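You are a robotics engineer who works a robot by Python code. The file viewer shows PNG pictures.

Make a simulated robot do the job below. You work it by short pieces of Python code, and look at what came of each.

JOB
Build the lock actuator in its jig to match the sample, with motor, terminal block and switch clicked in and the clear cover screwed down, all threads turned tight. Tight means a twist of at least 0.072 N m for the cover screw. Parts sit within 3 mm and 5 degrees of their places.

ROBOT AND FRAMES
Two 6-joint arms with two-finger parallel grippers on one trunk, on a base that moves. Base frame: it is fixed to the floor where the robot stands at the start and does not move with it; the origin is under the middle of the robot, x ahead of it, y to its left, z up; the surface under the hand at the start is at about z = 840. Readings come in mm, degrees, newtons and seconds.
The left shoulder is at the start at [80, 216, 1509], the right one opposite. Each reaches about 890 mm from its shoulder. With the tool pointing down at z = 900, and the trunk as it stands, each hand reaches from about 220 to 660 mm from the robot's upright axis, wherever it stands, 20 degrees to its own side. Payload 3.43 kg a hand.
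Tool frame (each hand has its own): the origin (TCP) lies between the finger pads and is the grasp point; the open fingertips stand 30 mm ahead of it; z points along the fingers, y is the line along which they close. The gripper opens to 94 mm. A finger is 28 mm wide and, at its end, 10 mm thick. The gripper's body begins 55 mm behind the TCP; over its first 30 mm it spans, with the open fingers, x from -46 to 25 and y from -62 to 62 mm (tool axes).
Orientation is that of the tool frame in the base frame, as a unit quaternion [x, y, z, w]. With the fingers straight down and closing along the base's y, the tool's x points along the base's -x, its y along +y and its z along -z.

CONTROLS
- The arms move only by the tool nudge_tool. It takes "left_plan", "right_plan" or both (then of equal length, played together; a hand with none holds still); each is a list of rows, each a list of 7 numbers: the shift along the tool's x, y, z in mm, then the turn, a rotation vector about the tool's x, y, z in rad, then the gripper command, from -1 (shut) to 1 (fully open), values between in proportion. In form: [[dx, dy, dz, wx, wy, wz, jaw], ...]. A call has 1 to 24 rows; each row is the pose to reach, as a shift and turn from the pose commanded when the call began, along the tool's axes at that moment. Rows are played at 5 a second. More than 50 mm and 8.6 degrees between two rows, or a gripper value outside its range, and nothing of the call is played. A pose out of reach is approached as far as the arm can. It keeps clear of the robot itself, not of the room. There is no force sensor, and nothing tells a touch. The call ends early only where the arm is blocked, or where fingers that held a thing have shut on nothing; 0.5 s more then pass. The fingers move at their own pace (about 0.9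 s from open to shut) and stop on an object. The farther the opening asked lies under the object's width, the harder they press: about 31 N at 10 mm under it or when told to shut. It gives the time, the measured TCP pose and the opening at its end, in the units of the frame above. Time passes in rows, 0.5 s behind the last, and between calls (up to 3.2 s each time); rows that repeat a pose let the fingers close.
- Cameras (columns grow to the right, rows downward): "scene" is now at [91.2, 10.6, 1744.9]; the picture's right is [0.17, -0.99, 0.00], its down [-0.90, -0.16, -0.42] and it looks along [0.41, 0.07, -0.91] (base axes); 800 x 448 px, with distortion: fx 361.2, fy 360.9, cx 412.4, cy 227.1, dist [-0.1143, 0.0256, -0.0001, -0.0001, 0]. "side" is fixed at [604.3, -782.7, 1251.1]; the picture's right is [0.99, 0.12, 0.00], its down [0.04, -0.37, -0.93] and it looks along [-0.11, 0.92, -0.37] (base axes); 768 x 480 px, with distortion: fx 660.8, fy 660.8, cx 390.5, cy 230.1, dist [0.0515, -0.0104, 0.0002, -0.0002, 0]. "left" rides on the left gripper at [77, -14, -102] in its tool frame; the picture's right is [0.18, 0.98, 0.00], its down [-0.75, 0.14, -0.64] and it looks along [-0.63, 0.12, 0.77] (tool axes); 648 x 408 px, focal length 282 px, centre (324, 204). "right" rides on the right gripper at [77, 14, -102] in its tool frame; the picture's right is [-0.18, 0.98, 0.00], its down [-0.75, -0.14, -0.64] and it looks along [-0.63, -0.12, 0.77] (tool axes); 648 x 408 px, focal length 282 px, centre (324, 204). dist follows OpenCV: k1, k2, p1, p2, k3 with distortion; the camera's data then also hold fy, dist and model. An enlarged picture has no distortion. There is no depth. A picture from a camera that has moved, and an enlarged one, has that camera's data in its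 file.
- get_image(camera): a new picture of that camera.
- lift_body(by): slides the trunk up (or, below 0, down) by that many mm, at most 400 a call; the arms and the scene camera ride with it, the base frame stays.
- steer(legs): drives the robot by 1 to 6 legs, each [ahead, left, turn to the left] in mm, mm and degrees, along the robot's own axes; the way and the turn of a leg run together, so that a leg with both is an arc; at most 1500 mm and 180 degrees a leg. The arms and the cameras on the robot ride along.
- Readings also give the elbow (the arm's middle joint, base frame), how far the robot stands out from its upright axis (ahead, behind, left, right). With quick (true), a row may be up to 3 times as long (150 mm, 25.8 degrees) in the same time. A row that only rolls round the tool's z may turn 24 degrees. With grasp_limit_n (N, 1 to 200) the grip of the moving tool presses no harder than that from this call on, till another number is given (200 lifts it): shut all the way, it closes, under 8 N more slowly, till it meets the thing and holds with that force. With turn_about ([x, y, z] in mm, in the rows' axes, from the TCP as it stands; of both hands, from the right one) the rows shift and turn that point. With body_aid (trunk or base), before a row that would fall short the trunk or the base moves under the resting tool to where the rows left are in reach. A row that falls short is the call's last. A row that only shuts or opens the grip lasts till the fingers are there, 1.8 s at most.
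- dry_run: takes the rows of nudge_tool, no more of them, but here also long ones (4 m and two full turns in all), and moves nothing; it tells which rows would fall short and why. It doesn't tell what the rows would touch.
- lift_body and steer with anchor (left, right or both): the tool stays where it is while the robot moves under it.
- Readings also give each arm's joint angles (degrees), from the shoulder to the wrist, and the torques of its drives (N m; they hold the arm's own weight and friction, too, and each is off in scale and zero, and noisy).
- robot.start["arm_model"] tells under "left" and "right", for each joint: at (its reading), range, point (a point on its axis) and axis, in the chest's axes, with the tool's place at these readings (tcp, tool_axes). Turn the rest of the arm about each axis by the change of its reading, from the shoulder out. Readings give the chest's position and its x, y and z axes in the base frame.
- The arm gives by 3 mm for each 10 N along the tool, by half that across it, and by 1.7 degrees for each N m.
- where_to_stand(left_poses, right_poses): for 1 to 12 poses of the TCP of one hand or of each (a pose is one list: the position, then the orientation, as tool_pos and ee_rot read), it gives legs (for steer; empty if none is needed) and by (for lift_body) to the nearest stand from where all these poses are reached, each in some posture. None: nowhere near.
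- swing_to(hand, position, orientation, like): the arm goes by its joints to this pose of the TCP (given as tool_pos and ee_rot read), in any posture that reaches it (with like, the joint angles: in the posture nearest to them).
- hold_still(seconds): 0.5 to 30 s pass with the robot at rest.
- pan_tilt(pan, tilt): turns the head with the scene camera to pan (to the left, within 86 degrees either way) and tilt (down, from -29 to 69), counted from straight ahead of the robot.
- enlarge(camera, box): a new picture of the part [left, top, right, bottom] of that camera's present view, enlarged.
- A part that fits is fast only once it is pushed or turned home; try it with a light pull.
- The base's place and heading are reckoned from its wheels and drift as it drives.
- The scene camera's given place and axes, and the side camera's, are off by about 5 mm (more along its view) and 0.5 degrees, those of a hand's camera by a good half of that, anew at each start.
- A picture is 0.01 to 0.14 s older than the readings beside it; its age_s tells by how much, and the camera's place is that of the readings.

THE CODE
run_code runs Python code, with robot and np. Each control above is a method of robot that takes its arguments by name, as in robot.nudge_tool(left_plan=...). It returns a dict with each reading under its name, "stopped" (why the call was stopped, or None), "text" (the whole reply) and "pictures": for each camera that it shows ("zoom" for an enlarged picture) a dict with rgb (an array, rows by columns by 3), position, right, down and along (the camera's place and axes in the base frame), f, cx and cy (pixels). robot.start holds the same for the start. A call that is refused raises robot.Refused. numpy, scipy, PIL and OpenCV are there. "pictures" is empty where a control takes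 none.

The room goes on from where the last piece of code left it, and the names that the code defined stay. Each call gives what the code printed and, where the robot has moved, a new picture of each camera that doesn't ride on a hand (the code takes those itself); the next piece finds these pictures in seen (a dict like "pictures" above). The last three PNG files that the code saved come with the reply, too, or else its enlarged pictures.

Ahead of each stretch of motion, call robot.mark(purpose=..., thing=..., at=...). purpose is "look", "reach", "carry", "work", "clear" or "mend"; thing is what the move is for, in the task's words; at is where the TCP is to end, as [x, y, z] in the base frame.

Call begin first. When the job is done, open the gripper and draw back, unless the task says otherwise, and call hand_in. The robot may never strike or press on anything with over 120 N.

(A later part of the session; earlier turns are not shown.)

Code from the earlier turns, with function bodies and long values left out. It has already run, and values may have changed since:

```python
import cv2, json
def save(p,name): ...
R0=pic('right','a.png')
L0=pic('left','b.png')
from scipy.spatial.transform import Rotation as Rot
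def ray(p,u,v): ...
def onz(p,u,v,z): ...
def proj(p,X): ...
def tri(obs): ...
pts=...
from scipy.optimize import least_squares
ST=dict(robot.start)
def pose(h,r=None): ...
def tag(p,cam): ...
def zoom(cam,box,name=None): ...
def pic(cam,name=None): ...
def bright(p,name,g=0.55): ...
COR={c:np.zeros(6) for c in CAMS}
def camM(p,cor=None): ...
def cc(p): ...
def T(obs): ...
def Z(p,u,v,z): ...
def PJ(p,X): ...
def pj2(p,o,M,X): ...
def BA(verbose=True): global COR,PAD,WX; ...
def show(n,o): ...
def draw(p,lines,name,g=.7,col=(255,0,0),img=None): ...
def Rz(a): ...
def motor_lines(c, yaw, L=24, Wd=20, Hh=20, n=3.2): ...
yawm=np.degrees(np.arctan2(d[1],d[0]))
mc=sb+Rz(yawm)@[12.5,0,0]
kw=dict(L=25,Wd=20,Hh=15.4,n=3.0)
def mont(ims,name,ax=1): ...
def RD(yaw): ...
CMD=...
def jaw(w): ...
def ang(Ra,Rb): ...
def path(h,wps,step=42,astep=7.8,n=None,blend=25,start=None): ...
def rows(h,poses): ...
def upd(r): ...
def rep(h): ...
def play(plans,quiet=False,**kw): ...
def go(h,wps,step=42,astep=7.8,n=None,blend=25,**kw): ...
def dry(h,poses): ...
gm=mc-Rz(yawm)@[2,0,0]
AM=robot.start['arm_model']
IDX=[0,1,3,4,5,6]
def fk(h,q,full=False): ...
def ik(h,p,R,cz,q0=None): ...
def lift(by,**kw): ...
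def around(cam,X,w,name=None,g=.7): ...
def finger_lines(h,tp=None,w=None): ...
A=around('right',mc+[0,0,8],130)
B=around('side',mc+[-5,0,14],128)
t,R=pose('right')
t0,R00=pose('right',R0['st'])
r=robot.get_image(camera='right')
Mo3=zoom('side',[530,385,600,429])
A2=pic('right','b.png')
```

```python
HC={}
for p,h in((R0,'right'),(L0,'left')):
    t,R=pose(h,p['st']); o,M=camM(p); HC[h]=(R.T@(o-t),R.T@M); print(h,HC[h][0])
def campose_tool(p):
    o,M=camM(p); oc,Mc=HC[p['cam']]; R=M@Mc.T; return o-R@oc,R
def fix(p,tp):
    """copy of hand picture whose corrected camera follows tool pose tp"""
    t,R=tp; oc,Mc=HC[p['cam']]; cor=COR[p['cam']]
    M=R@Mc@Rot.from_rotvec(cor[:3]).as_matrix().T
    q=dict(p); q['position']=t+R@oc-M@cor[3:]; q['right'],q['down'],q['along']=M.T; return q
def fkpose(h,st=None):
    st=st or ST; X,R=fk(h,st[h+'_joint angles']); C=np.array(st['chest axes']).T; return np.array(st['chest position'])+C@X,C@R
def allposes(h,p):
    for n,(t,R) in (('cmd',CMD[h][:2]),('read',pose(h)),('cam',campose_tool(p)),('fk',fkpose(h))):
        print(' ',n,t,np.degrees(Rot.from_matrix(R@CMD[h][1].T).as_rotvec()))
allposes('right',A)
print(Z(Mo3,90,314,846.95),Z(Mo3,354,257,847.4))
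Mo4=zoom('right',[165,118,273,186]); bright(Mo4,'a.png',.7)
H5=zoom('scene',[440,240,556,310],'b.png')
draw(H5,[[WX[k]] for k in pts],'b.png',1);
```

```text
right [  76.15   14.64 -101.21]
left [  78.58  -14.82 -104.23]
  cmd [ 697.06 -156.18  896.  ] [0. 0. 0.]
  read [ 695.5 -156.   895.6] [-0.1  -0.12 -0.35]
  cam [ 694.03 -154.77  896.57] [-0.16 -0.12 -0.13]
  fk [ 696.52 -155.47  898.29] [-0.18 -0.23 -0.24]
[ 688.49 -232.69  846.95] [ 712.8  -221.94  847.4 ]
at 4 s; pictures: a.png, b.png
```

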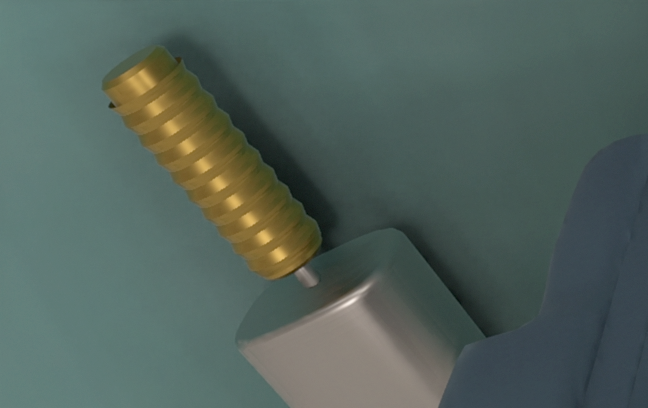

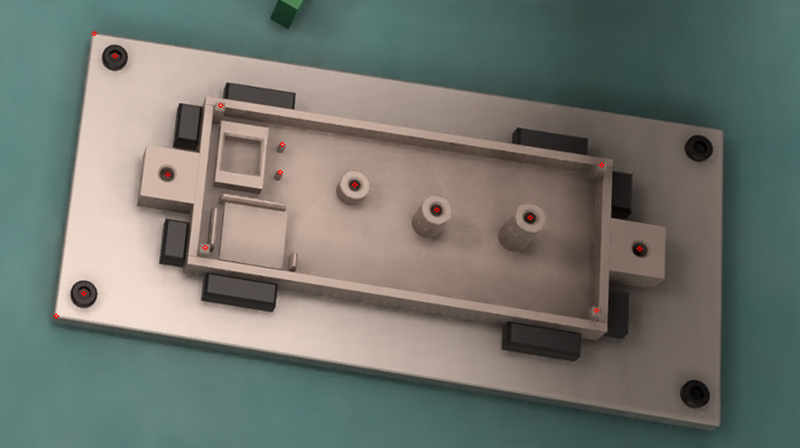

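```python
def loc(h,known=(),tool=(),both=(),sp=1.2,sr=.15,quiet=False):
    """known: (handpic,u,v,Xworld); tool: (fixedpic,u,v,Xtool); both: ((handpic,u,v),(fixedpic,u,v))"""
    t0,R0_=pose(h); oc,Mc=HC[h]
    X0=[T(list(b))[0] for b in both]
    def f(x):
        t=t0+x[:3]; R=Rot.from_rotvec(x[3:6]).as_matrix()@R0_; o=t+R@oc; M=R@Mc; r=[]
        def e(p,o,M,X,u,v): return list((pj2(p,o,M,X)-[u,v])/p['f']*(M[:,2]@(X-o))/.2)
        for p,u,v,X in known: r+=e(p,o,M,np.array(X),u,v)
        for p,u,v,X in tool: r+=e(p,*camM(p),t+R@np.array(X),u,v)
        for i,(a,b) in enumerate(both):
            X=x[6+3*i:9+3*i]; r+=e(a[0],o,M,X,a[1],a[2])+e(b[0],*camM(b[0]),X,b[1],b[2])
        return np.r_[r,x[:3]/sp,x[3:6]/np.radians(sr)]
    s=least_squares(f,np.r_[np.zeros(6),np.ravel(X0)],x_scale='jac',loss='soft_l1',f_scale=1.5); x=s.x
    t=t0+x[:3]; R=Rot.from_rotvec(x[3:6]).as_matrix()@R0_
    if not quiet: print('loc',t,'vs cmd',t-CMD[h][0],'vs read',x[:3],'rot',np.degrees(Rot.from_matrix(R@CMD[h][1].T).as_rotvec()),'res mm',s.fun[:-6]*.2, x[6:].reshape(-1,3))
    return t,R
wt=Z(Mo3,90,314,846.95); sb=Z(Mo3,354,257,847.4)
tp=loc('right',[(Mo4,134,64,wt),(Mo4,312,281,sb)])
tp=loc('right',[(Mo4,134,64,wt),(Mo4,312,281,sb)],[(B,301,162,[13.84,18.9,30])])
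d=sb-wt; yawm=np.degrees(np.arctan2(d[1],d[0])); mc=sb+Rz(yawm)@[12.5,0,0]; mc[2]=847.5; print(yawm,mc)
draw(fix(Mo4,tp),motor_lines(mc,yawm,**kw),'a.png');draw(Mo3,motor_lines(mc,yawm,**kw),'b.png');draw(fix(A,tp),finger_lines('right',tp),'c.png')
gm=mc-Rz(yawm)@[2,0,0]
for cz in (1349,1329,1309): print(ik('right',[gm[0],gm[1],877],RD(yawm),cz))
print(Z(fix(A2,tp),100,226,840),Z(fix(A2,tp),600,219,840))
```

```text
loc [ 696.96 -155.49  896.87] vs cmd [-0.1   0.69  0.87] vs read [1.46 0.51 1.27] rot [-0.12 -0.14 -0.32] res mm [-0.06 -0.06  0.07  0.1 ] []
loc [ 696.8  -155.54  896.63] vs cmd [-0.26  0.64  0.63] vs read [1.3  0.46 1.03] rot [-0.16 -0.18 -0.19] res mm [-0.03 -0.    0.07  0.19  0.12 -0.05] []
23.849840880579574 [ 724.23 -216.88  847.5 ]
(array([  0.18,  61.36,   0.  ,  12.5 ,  -0.  , -72.2 , -24.03]), 8.5)
(array([  0.18,  63.03,   0.  ,  12.5 ,  -0.  , -74.92, -24.03]), 3.1)
(array([  0.18,  59.94,   0.  ,  22.61,  -0.  , -82.56, -24.03]), 0.0)
[ 771.03 -331.55  840.  ] [771.55  54.79 840.  ]
at 4 s; pictures: a.png, b.png, c.png
```

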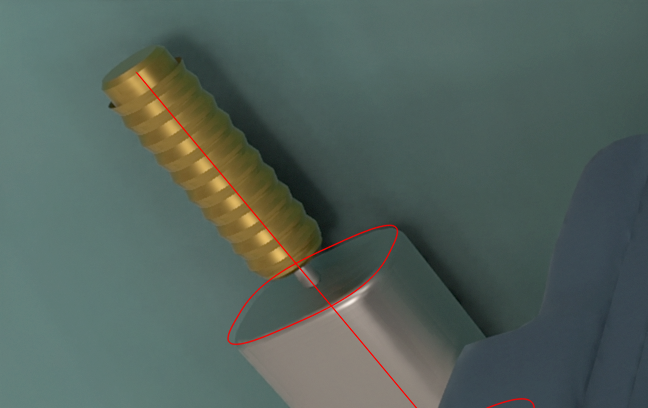

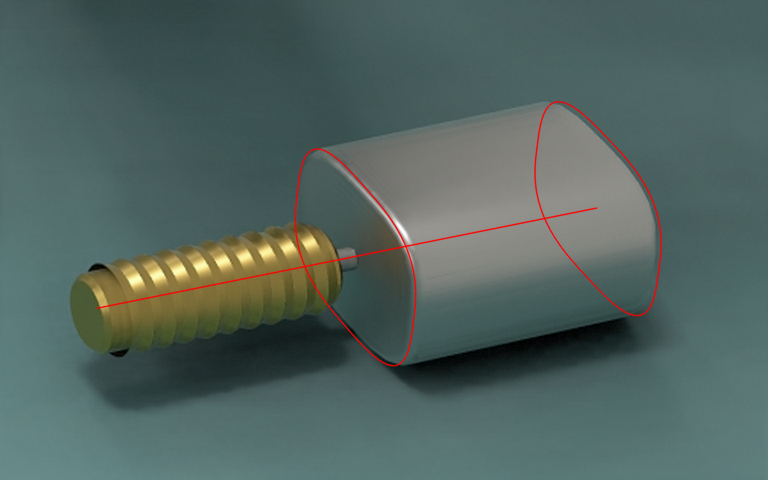

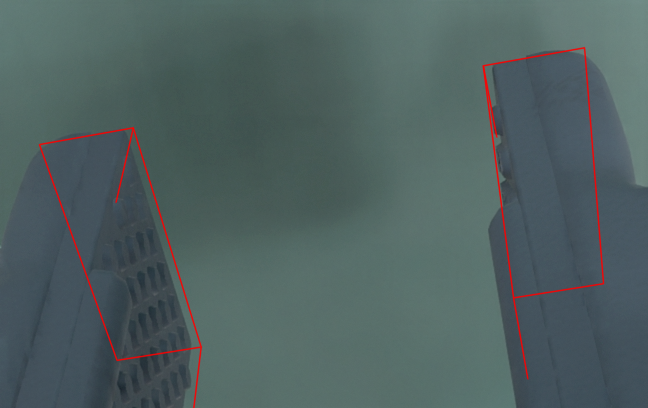

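```python
Wl=zoom('side',[490,150,650,250]); bright(Wl,'a.png',.7)
L2=pic('left','b.png')
Wl2=zoom('scene',[320,70,420,130]); bright(Wl2,'c.png',.7)
```

```text
at 4 s; pictures: a.png, b.png, c.png
```

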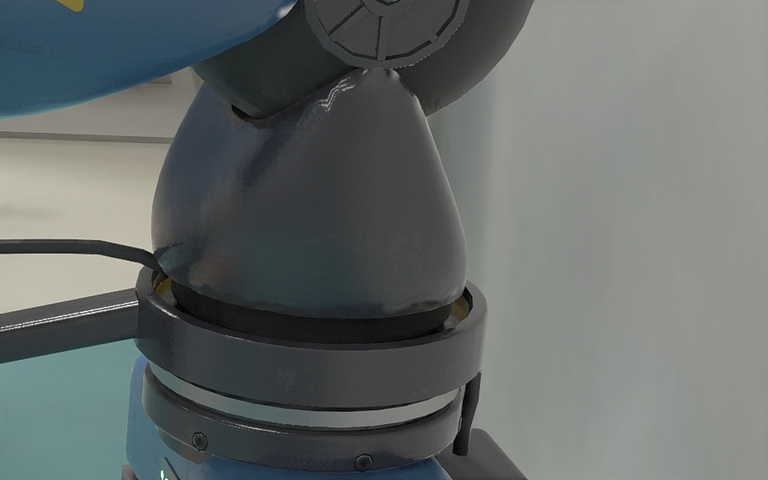

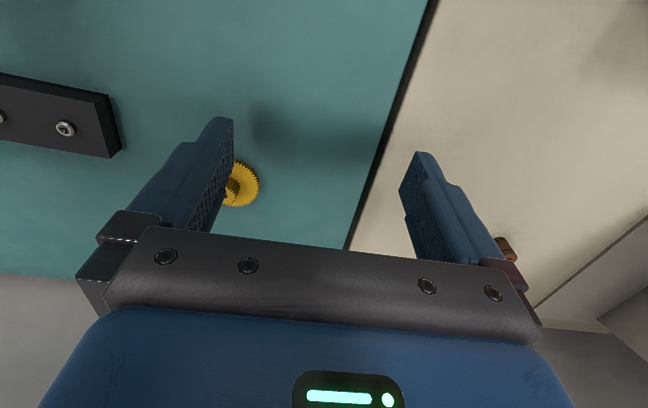

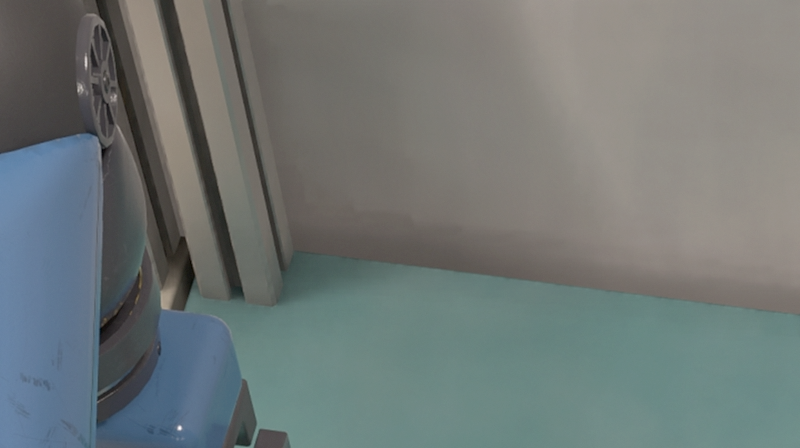

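```python
Wl3=zoom('scene',[680,225,800,295]); bright(Wl3,'a.png',.8)
im=None
for x,c in((772,(255,0,0)),(800,(0,255,0)),(830,(0,0,255))):
    im=draw(Wl3,[[[x,-900,0],[x,-2500,0]]],'a.png',.8,c,im)
G1=zoom('side',[490,215,620,310]); bright(G1,'b.png',.6)
```

```text
at 4 s; pictures: a.png, b.png
```

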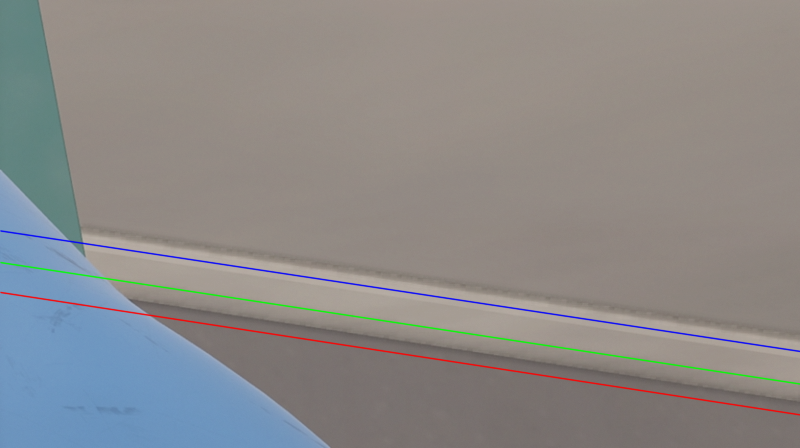

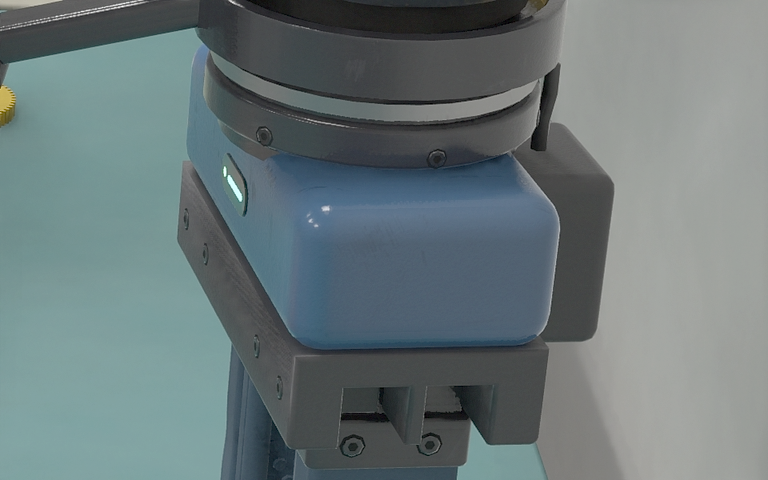

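```python
robot.mark(purpose='reach',thing='motor',at=[float(gm[0]),float(gm[1]),877])
lift(-45,anchor='both')
OFF={'right':np.array([-.2,.65,.7]),'left':np.zeros(3)}
g=np.array([gm[0],gm[1],0])-OFF['right']
ps=path('right',[(g+[-4,6,899],RD(yawm),36),(g+[0,0,888],None,None)],step=30); dry('right',ps+[[g+[0,0,876],RD(yawm),36]])
play({'right':ps})
A=around('right',mc+[-10,-4,4],170); B=around('side',mc+[-10,0,10],128)
allposes('right',A)
draw(fix(A,(CMD['right'][0]+OFF['right'],CMD['right'][1])),motor_lines(mc,yawm,**kw)+[[wt],[sb]],'a.png');draw(B,finger_lines('right',(CMD['right'][0]+OFF['right'],CMD['right'][1]))+[[wt],[sb]],'b.png');
```

```text
t: 5.6
left_tool_pos: [567.5, 290.5, 901.7]
left_ee_rot: [0.0, 1.0, -0.001, 0.0]
left_width: 93.9
left_joint angles: [8.7, 25.6, 0.0, 89.2, 0.0, -114.8, -8.7]
left_joint torques: [0.11, 14.71, -0.23, 7.19, 0.15, 0.0, -0.03]
left_elbow: [267.8, 245.5, 1008.6]
left hand out of reach, approached as far as the arm can: row 1
right_tool_pos: [695.8, -156.0, 895.6]
right_ee_rot: [-0.083, 0.997, -0.002, 0.001]
right_width: 35.9
right_joint angles: [-5.6, 49.2, 0.0, 45.9, -0.2, -94.9, -3.9]
right_joint torques: [1.49, 18.21, -1.23, 10.09, 0.11, 0.06, 0.14]
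right_elbow: [378.6, -186.1, 1111.8]
trunk travel left (down, up): [-650.0, 190.0]
robot x, y, heading: [1.5, 3.5, -0.1]
stands out: [744.0, 332.0, 352.0, 304.0]
chest position: [0.1, -0.6, 1318.0]
chest axes: [[1.0, 0.0, 0.0], [0.0, 1.0, 0.0], [0.0, 0.0, 1.0]]
head pan, tilt: [9.9, 65.3]
right t 5.6 pos [ 695.8 -156.   895.6] err [-1.26  0.18 -0.4 ] rot err [-0.22 -0.13 -0.23] w 35.9 tq [1.49, 18.21, -1.23, 10.09, 0.11, 0.06, 0.14]
left t 5.6 pos [567.5 290.5 901.7] err [-0.8 -0.2 -1.7] rot err [-0.11  0.    0.  ] w 93.9 tq [0.11, 14.71, -0.23, 7.19, 0.15, 0.0, -0.03]
every row is in reach
right t 6.7 pos [ 721.  -219.   886.9] err [-1.6  -0.66 -0.4 ] rot err [-0.11 -0.02  0.16] w 35.9 tq [1.2, 20.48, -0.87, 9.71, -0.03, -0.07, 0.18]
  cmd [ 722.6  -218.34  887.3 ] [0. 0. 0.]
  read [ 721.  -219.   886.9] [-0.11 -0.02  0.16]
  cam [ 719.81 -218.6   886.86] [-0.08  0.24  0.2 ]
  fk [ 721.   -218.34  886.94] [-0.01  0.02  0.15]
at 7 s; pictures: scene, side, a.png, b.png
```

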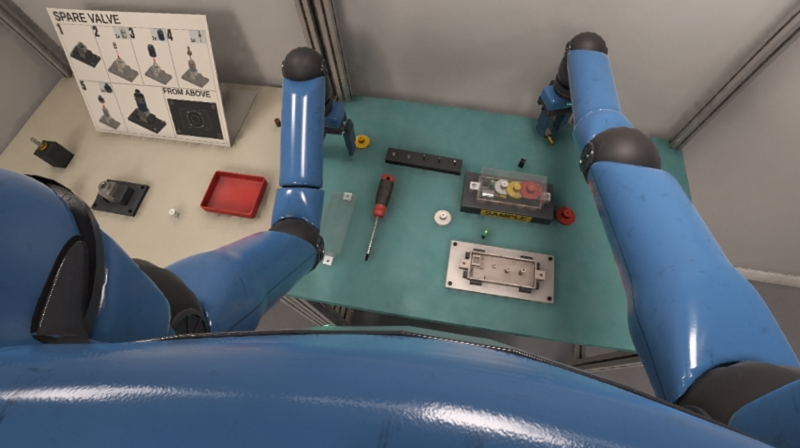

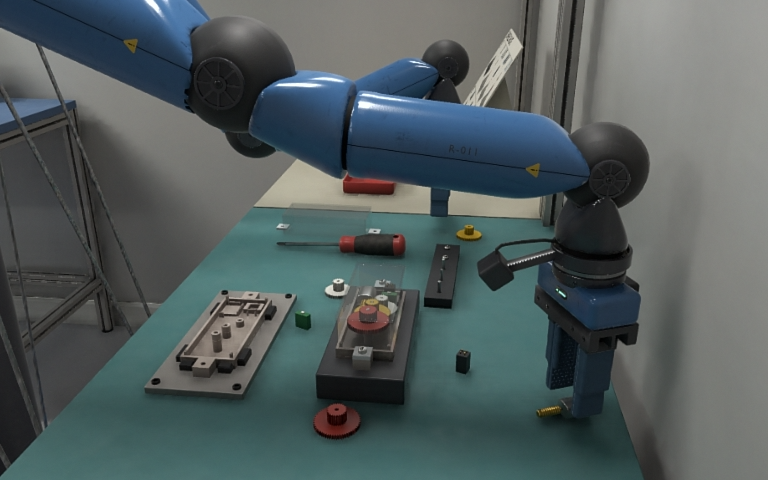

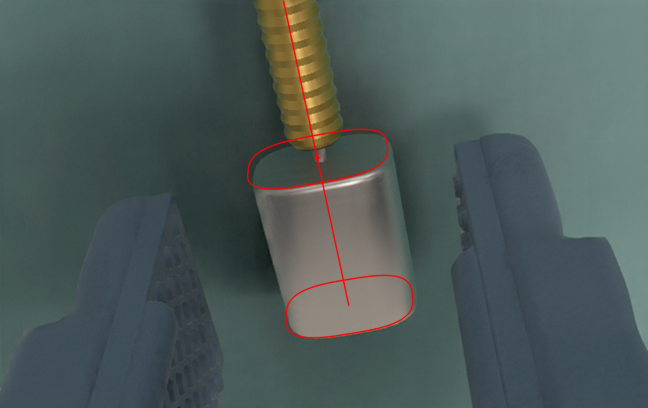

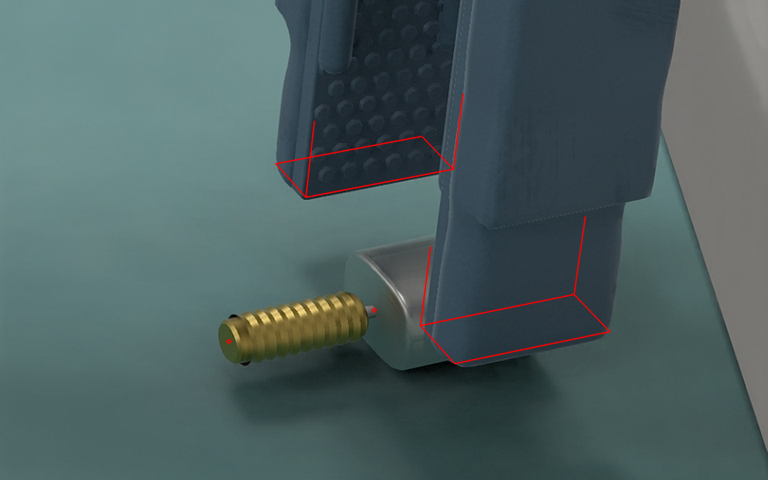

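```python
tp=loc('right',[(A,321,159,sb)],[(B,305,199,[13.84,18.9,30])])
OFF['right']=tp[0]-CMD['right'][0]
g=np.array([gm[0],gm[1],876.4])-OFF['right']
play({'right':path('right',[(g,None,28)],n=2)+[[g,RD(yawm),0]]})
A=around('right',mc+[-10,-4,4],170); B=around('side',mc+[-10,0,10],128)
est=lambda h:(CMD[h][0]+OFF[h],CMD[h][1])
draw(fix(A,est('right')),motor_lines(mc,yawm,**kw)+[[wt],[sb]],'a.png');draw(B,finger_lines('right',est('right'))+[[wt],[sb]],'b.png');
```

```text
loc [ 722.63 -218.18  887.33] vs cmd [0.03 0.16 0.03] vs read [1.63 0.82 0.43] rot [-0.1  -0.03  0.15] res mm [ 0.02 -0.03 -0.07  0.02] []
right t 8.0 pos [ 722.1 -216.6  877.9] err [-0.28  1.25  1.53] rot err [-0.11 -0.02  0.05] w 18.9 tq [1.02, 20.76, -0.95, 9.0, 0.11, 0.01, 0.13]
at 8 s; pictures: scene, side, a.png, b.png
```

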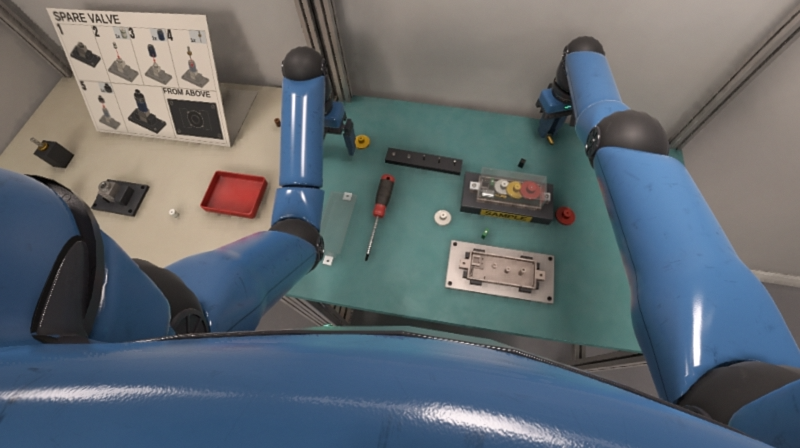

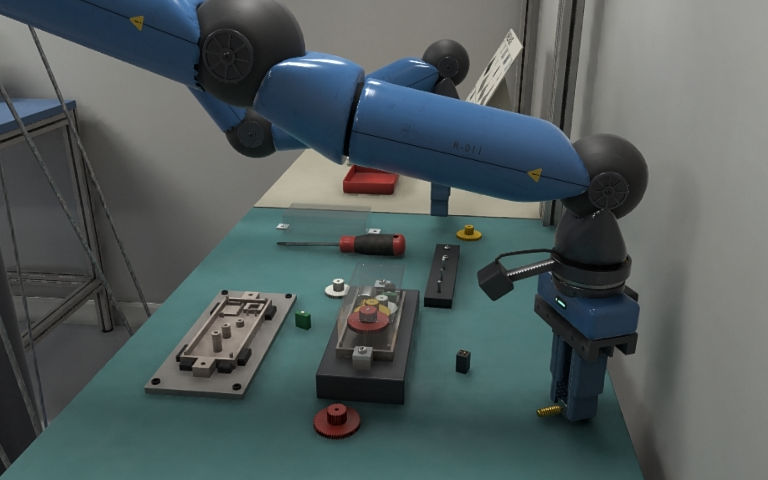

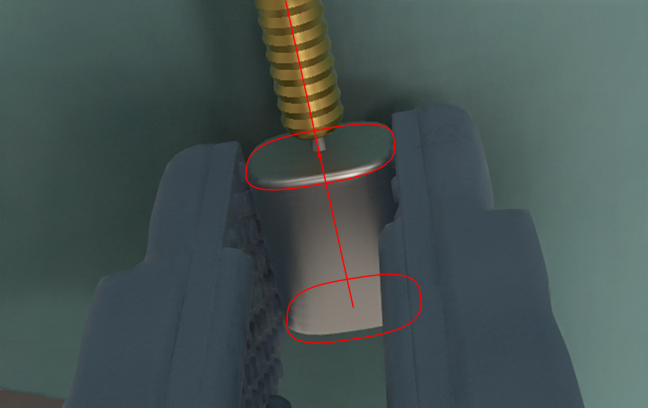

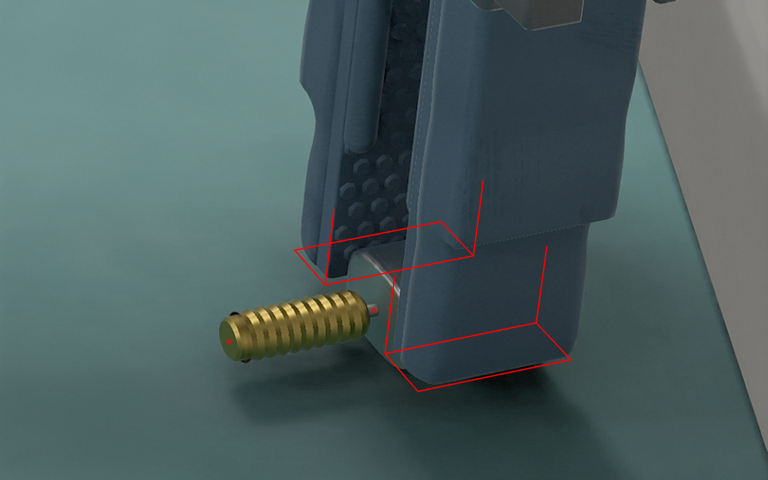

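```python
tp=loc('right',[(A,319.5,149,sb)],[(B,327,279,[13.84,18.9/2+.93,30])])
mot_t=tp[1].T@(mc-tp[0]); print('motor in tool',mot_t); A_g=A
robot.mark(purpose='carry',thing='motor',at=[327,-81,890])
lift(120)
def rezoom(p,name=None,g=.7):
    base=pic(p['cam']); s=p['f']/base['f']; H,Wd=p['rgb'].shape[:2]
    l=base['cx']-p['cx']/s; t=base['cy']-p['cy']/s
    z=zoom(p['cam'],[l,t,l+Wd/s,t+H/s])
    if name: bright(z,name,g)
    return z
A=rezoom(A_g); draw(fix(A,tp),motor_lines(mc,yawm,**kw)+[[wt],[sb]],'a.png');
```

```text
loc [ 723.02 -217.49  876.85] vs cmd [0.64 0.36 0.48] vs read [ 0.92 -0.89 -1.05] rot [-0.12 -0.03  0.05] res mm [ 0.   -0.02 -0.04 -0.02] []
motor in tool [-1.36  0.13 29.35]
t: 10.1
left_tool_pos: [568.5, 290.8, 1020.7]
left_ee_rot: [0.0, 1.0, -0.001, -0.001]
left_width: 93.9
left_joint angles: [8.8, 25.6, 0.0, 89.2, 0.0, -114.9, -8.8]
left_joint torques: [0.11, 15.23, -0.22, 7.63, 0.12, -0.21, -0.04]
left_elbow: [269.6, 245.4, 1128.8]
right_tool_pos: [722.2, -218.3, 995.6]
right_ee_rot: [-0.207, 0.978, -0.001, -0.001]
right_width: 18.9
right_joint angles: [0.1, 62.0, 0.0, 16.5, -0.1, -78.6, -24.0]
right_joint torques: [1.29, 21.24, -1.26, 10.09, 0.02, -0.04, 0.12]
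right_elbow: [418.6, -214.8, 1301.8]
trunk travel left (down, up): [-770.0, 70.0]
robot x, y, heading: [1.5, 3.5, -0.1]
stands out: [770.0, 332.0, 353.0, 304.0]
chest position: [0.4, 0.3, 1437.4]
chest axes: [[1.0, 0.0, -0.0005], [0.0, 1.0, -0.0001], [0.0005, 0.0001, 1.0]]
head pan, tilt: [9.9, 65.3]
right t 10.1 pos [ 722.2 -218.3  995.6] err [-0.18 -0.45 -0.77] rot err [-0.14  0.09  0.05] w 18.9 tq [1.29, 21.24, -1.26, 10.09, 0.02, -0.04, 0.12]
left t 10.1 pos [ 568.5  290.8 1020.7] err [ 0.2  0.1 -2.7] rot err [-0.11  0.11  0.  ] w 93.9 tq [0.11, 15.23, -0.22, 7.63, 0.12, -0.21, -0.04]
at 10 s; pictures: scene, side, a.png
```

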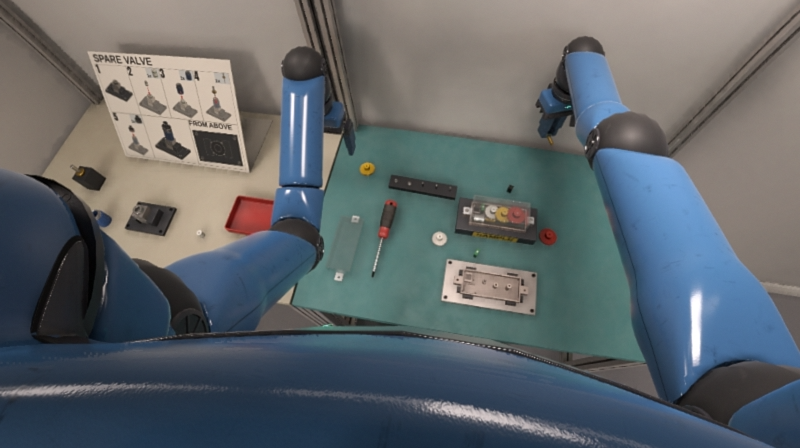

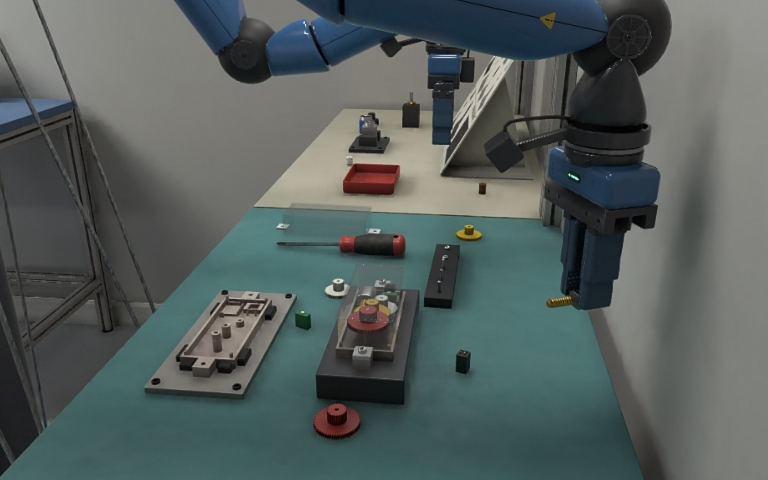

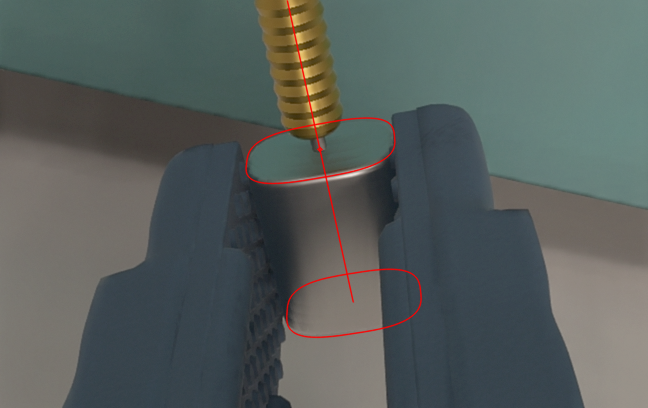

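```python
seat=np.array([326.8,-79.6,860.4]); tg=seat-RD(90)@mot_t; print(tg)
ps=path('right',[([430,-112,978],RD(76),None),(tg+[0,0,50],RD(90),None),(tg+[0,0,9],None,None)],step=38); dry('right',ps)
play({'right':ps})
A=around('right',[340,-98,858],230); B=around('side',[338,-85,863],110)
allposes('right',A)
kn=[[WX[k]] for k in pts]
draw(fix(A,est('right')),kn,'a.png');draw(B,finger_lines('right',est('right'))+kn,'b.png');
```

```text
[326.93 -80.96 889.75]
every row is in reach
right t 13.4 pos [325.7 -80.3 898.8] err [-1.23  0.66  0.05] rot err [-0.08 -0.08  0.  ] w 18.9 tq [0.81, 4.04, -1.05, 9.34, 0.0, 0.09, 0.16]
  cmd [326.93 -80.96 898.75] [0. 0. 0.]
  read [325.7 -80.3 898.8] [-0.08 -0.08  0.  ]
  cam [326.16 -81.58 898.62] [-0.1  -0.2   0.11]
  fk [324.85 -79.48 898.42] [ 0.   -0.2  -0.02]
at 13 s; pictures: scene, side, a.png, b.png
```

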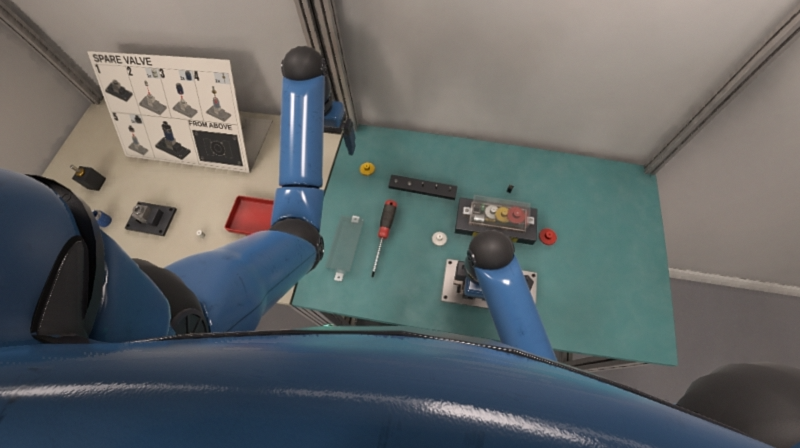

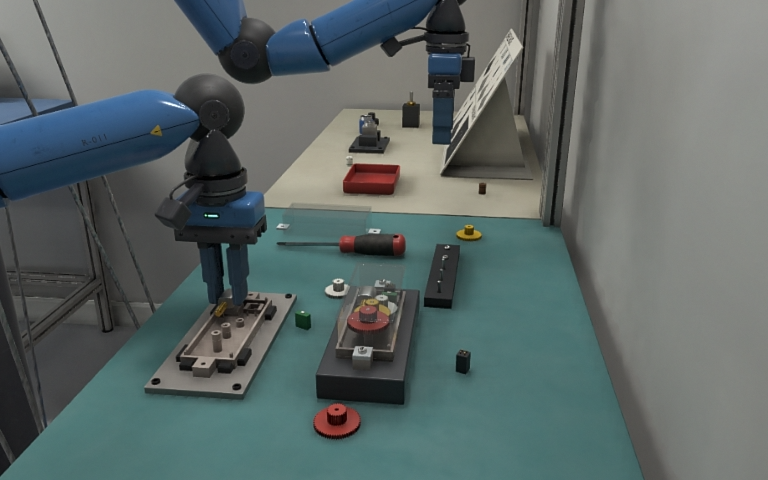

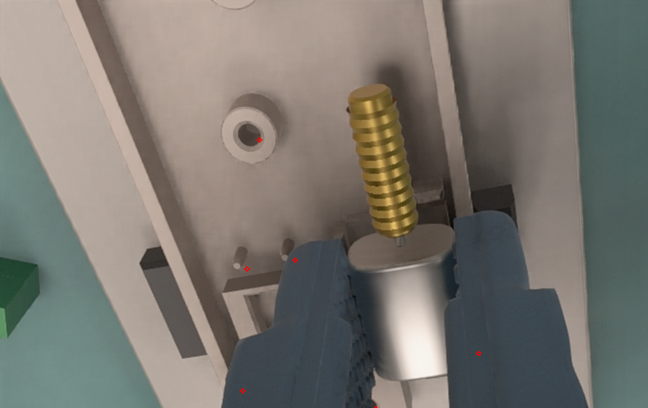

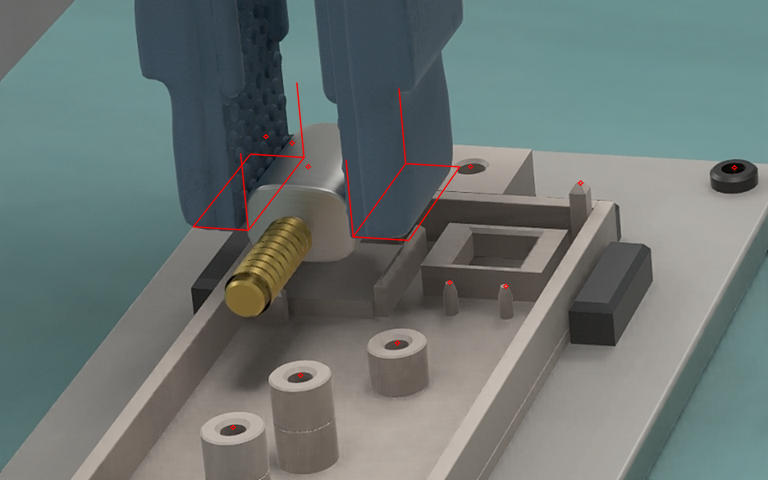

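```python
tp=loc('right',[(A,249,135,WX['b1']),(A,237,265.5,WX['pegF'])],both=[((A,370.5,93),(B,245,299))])
A3=pic('right'); draw(fix(A3,tp),kn,'a.png')
mw=tp[0]+tp[1]@mot_t; print('motor now',mw)
draw(B,finger_lines('right',tp)+motor_lines(mw,90,**kw),'b.png');
A4=around('right',[330,-88,858],110); 
draw(fix(A4,tp),motor_lines(mw,90,**kw)+[[[316.8,-92.1,856.5],[336.8,-92.1,856.5],[336.8,-67.1,856.5]]],'c.png');
```

```text
loc [325.42 -79.58 898.45] vs cmd [-1.51  1.39 -0.3 ] vs read [-0.28  0.72 -0.35] rot [-0.08 -0.07  0.02] res mm [-0.03  0.02  0.07 -0.04 -0.03  0.03 -0.04  0.01] [[ 325.03 -116.89  867.69]]
motor now [325.32 -78.25 869.1 ]
at 13 s; pictures: a.png, b.png, c.png
```

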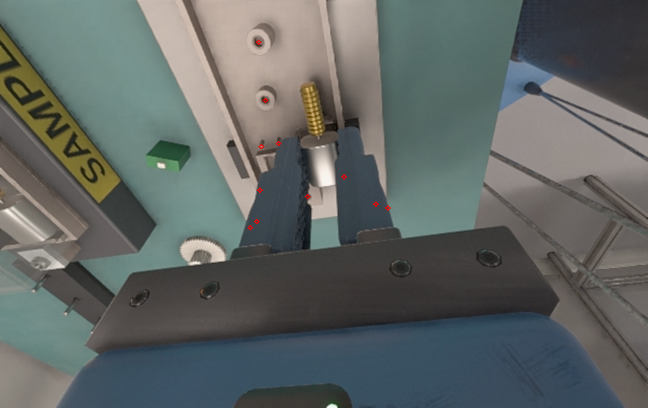

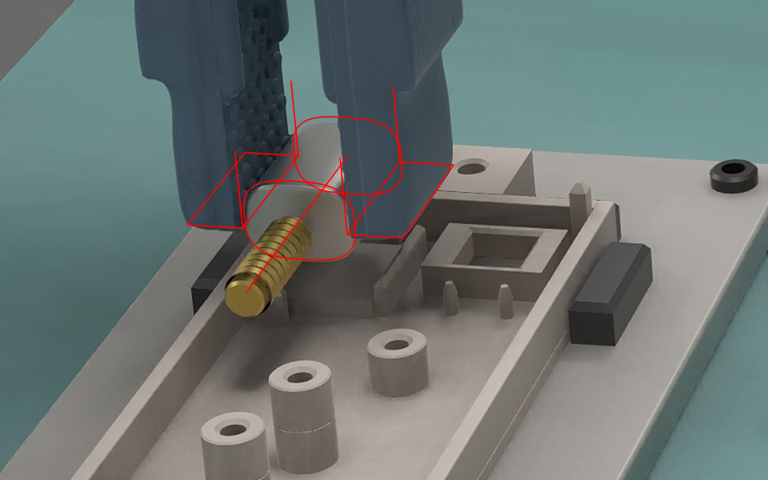

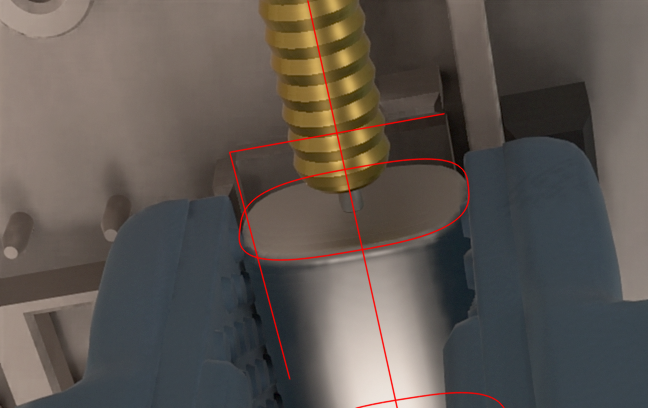

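```python
def track(p0,u,v,p1,r=18,s=60,guess=None):
    g0=cv2.cvtColor(p0['rgb'],cv2.COLOR_RGB2GRAY).astype(np.float32); g1=cv2.cvtColor(p1['rgb'],cv2.COLOR_RGB2GRAY).astype(np.float32)
    gu,gv=guess if guess is not None else (u,v)
    t=cv2.getRectSubPix(g0,(2*r+1,2*r+1),(float(u),float(v))); w=cv2.getRectSubPix(g1,(2*(r+s)+1,2*(r+s)+1),(float(gu),float(gv)))
    m=cv2.matchTemplate(w,t,cv2.TM_CCOEFF_NORMED); _,mx,_,(i,j)=cv2.minMaxLoc(m)
    sub=lambda a,b,c:(a-c)/(2*(a-2*b+c)+1e-9)
    di=sub(*m[j,i-1:i+2]) if 0<i<2*s else 0; dj=sub(*m[j-1:j+2,i]) if 0<j<2*s else 0
    if mx<.8: print('weak match',round(mx,2),(u,v))
    return float(gu+i+di-s),float(gv+j+dj-s)
def retrack(h,S,**k):
    new={}
    def nz(p):
        if id(p) not in new: new[id(p)]=rezoom(p)
        return new[id(p)]
    tr=lambda p,u,v:(nz(p),*track(p,u,v,nz(p)))
    S2=dict(known=[(*tr(p,u,v),X) for p,u,v,X in S.get('known',[])],tool=[(*tr(p,u,v),X) for p,u,v,X in S.get('tool',[])],both=[(tr(*a),tr(*b)) for a,b in S.get('both',[])])
    return loc(h,**S2,**k),S2,list(new.values())
def force(h,st0,st1=None):
    st1=st1 or ST; X,R,ax,pt=fk(h,st1[h+'_joint angles'],True)
    J=np.array([np.cross(ax[i],X-pt[i]) for i in IDX])/1000
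    dt=(np.array(st1[h+'_joint torques'])-np.array(st0[h+'_joint torques']))[IDX]; w=np.array([1/.6,1/.8,1/.5,1/.15,1/.15,1/.1])
    return np.linalg.lstsq(J*w[:,None],dt*w,rcond=None)[0]
def step(h,d,w=None,n=1,**k):
    return play({h:path(h,[(CMD[h][0]+np.array(d,float),None,w)],n=n)},**k)
S=dict(known=[(A,249,135,WX['b1']),(A,237,265.5,WX['pegF'])],both=[((A,370.5,93),(B,245,299))])
step('right',[1.5,-1.5,-4])
tp,S,(A,B)=retrack('right',S); mw=tp[0]+tp[1]@mot_t; print('motor now',mw)
mont([A['rgb'],B['rgb']],'a.png')
```

```text
right t 14.1 pos [328.9 -82.7 895.9] err [ 0.47 -0.24  1.15] rot err [-0.08 -0.08  0.  ] w 18.9 tq [1.08, 5.32, -1.03, 9.97, 0.02, 0.05, 0.17]
loc [327.29 -82.08 894.75] vs cmd [-1.14  0.39  0.  ] vs read [-1.61  0.62 -1.15] rot [-0.08 -0.05  0.02] res mm [-0.02  0.01  0.11 -0.07 -0.05  0.05 -0.07  0.03] [[ 326.96 -119.34  863.86]]
motor now [327.18 -80.76 865.4 ]
at 14 s; pictures: scene, side, a.png
```

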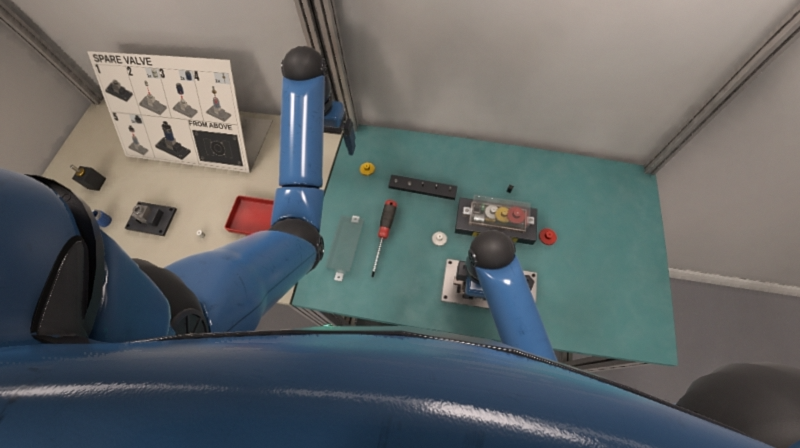

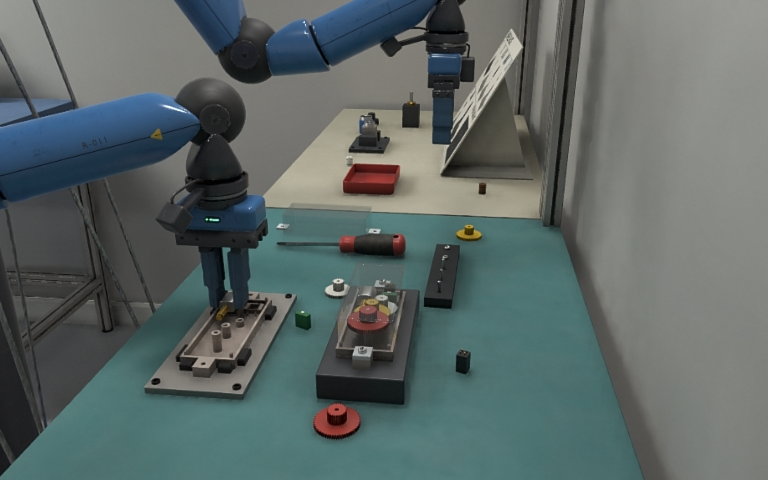

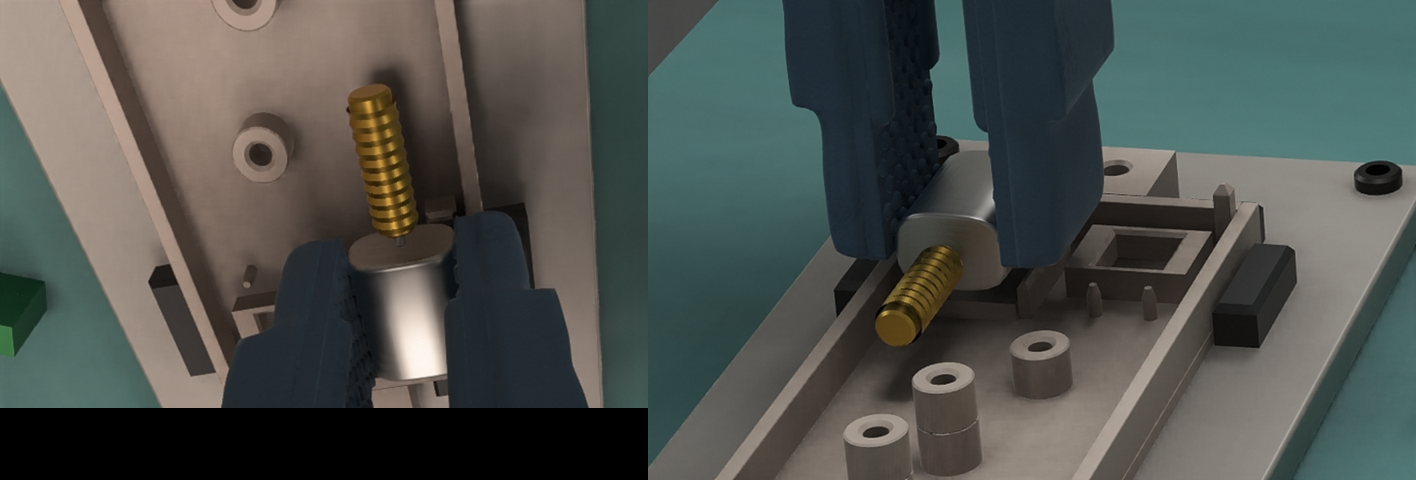

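```python
def zoom(cam,box,name=None):
    r=robot.enlarge(camera=cam,box=[float(b) for b in box]); p=r['pictures']['zoom']; p['box']=list(box)
    if name: save(p,name)
    return tag(p,cam)
_rz=rezoom
def rezoom(p,name=None,g=.7):
    if 'box' not in p: return _rz(p,name,g)
    z=zoom(p['cam'],p['box'])
    if name: bright(z,name,g)
    return z
free=dict(ST)
c=CMD['right'][0]
play({'right':[[c+[-.3,.9,-.6],RD(90),0],[c+[-.3,.9,-3.2],RD(90),0]]})
tp,S,(A,B)=retrack('right',S); mw=tp[0]+tp[1]@mot_t; print('motor now',mw,force('right',free))
mont([A['rgb'],B['rgb']],'a.png')
```

```text
right t 15.0 pos [326.4 -82.3 891.9] err [-1.73 -0.74  0.35] rot err [-0.24 -0.24  0.  ] w 18.9 tq [1.13, 4.17, -1.05, 9.84, 0.04, 0.03, 0.09]
loc [326.74 -80.97 891.87] vs cmd [-1.39  0.59  0.32] vs read [ 0.34  1.33 -0.03] rot [-0.24 -0.24  0.03] res mm [-0.03 -0.01  0.07 -0.01 -0.05  0.04 -0.06  0.02] [[ 326.5  -118.4   861.34]]
motor now [326.73 -79.73 862.52] [-0.31 -0.1  -0.97]
at 15 s; pictures: scene, side, a.png
```

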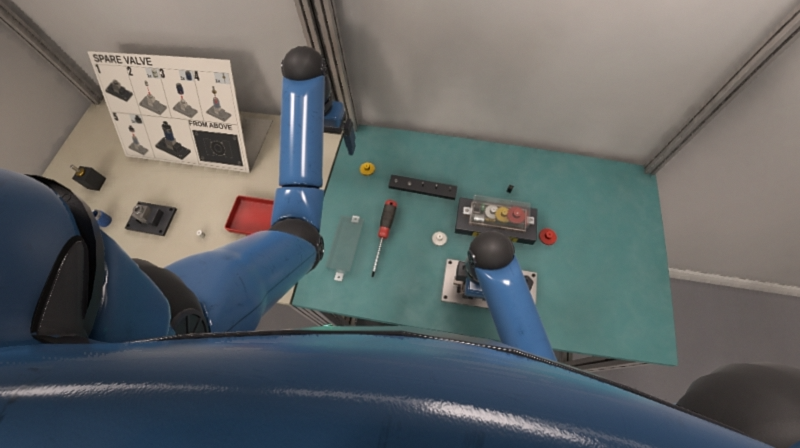

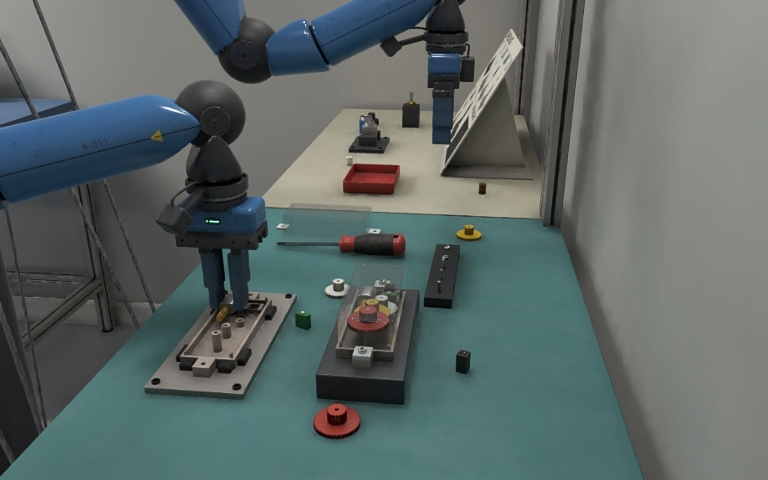

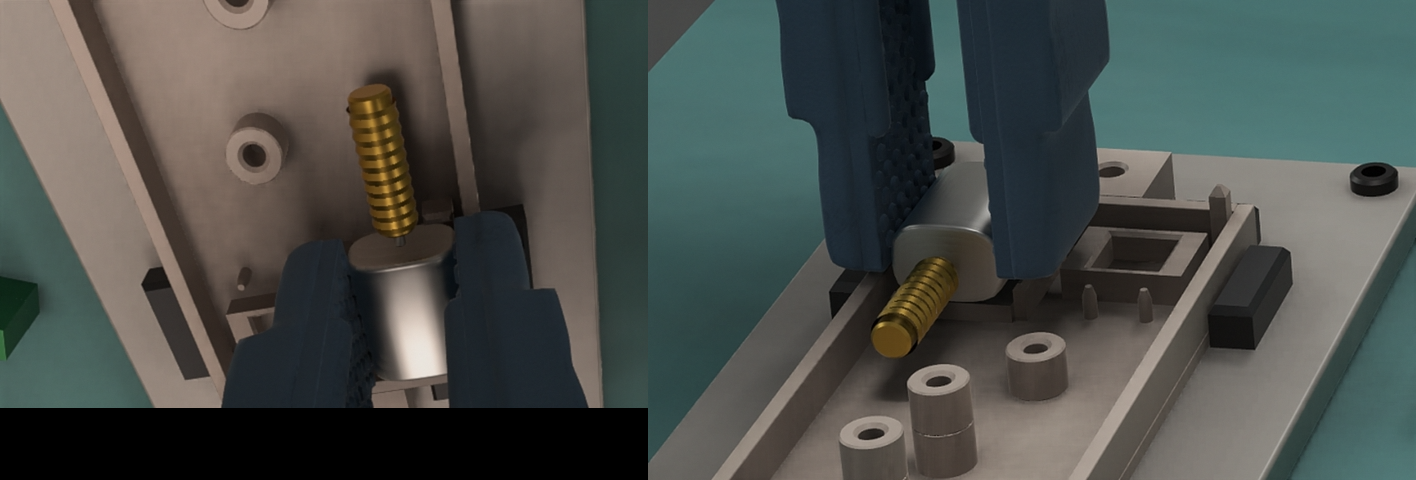

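```python
robot.mark(purpose='work',thing='motor',at=[327,-81,889])
free=dict(ST)
step('right',[0,0,-8],n=4)
tp,S,(A,B)=retrack('right',S); mw=tp[0]+tp[1]@mot_t; print('motor now',mw,force('right',free),S['both'][0][0][1:])
mont([A['rgb'],B['rgb']],'a.png')
```

```text
right t 15.8 pos [326.7 -82.  891.5] err [-1.43 -0.44  7.95] rot err [-0.08 -0.41  0.  ] w 18.9 tq [0.88, 1.51, -0.94, 2.09, 0.45, 0.49, 0.12]
loc [326.81 -80.85 890.77] vs cmd [-1.32  0.72  7.22] vs read [ 0.11  1.15 -0.73] rot [-0.08 -0.39  0.02] res mm [-0.01  0.02  0.09 -0.07 -0.07  0.06 -0.09  0.04] [[ 326.68 -118.23  860.34]]
motor now [326.88 -79.53 861.42] [  1.84   3.05 -23.55] (370.08099365234375, 93.10536193847656)
at 16 s; pictures: scene, side, a.png
```

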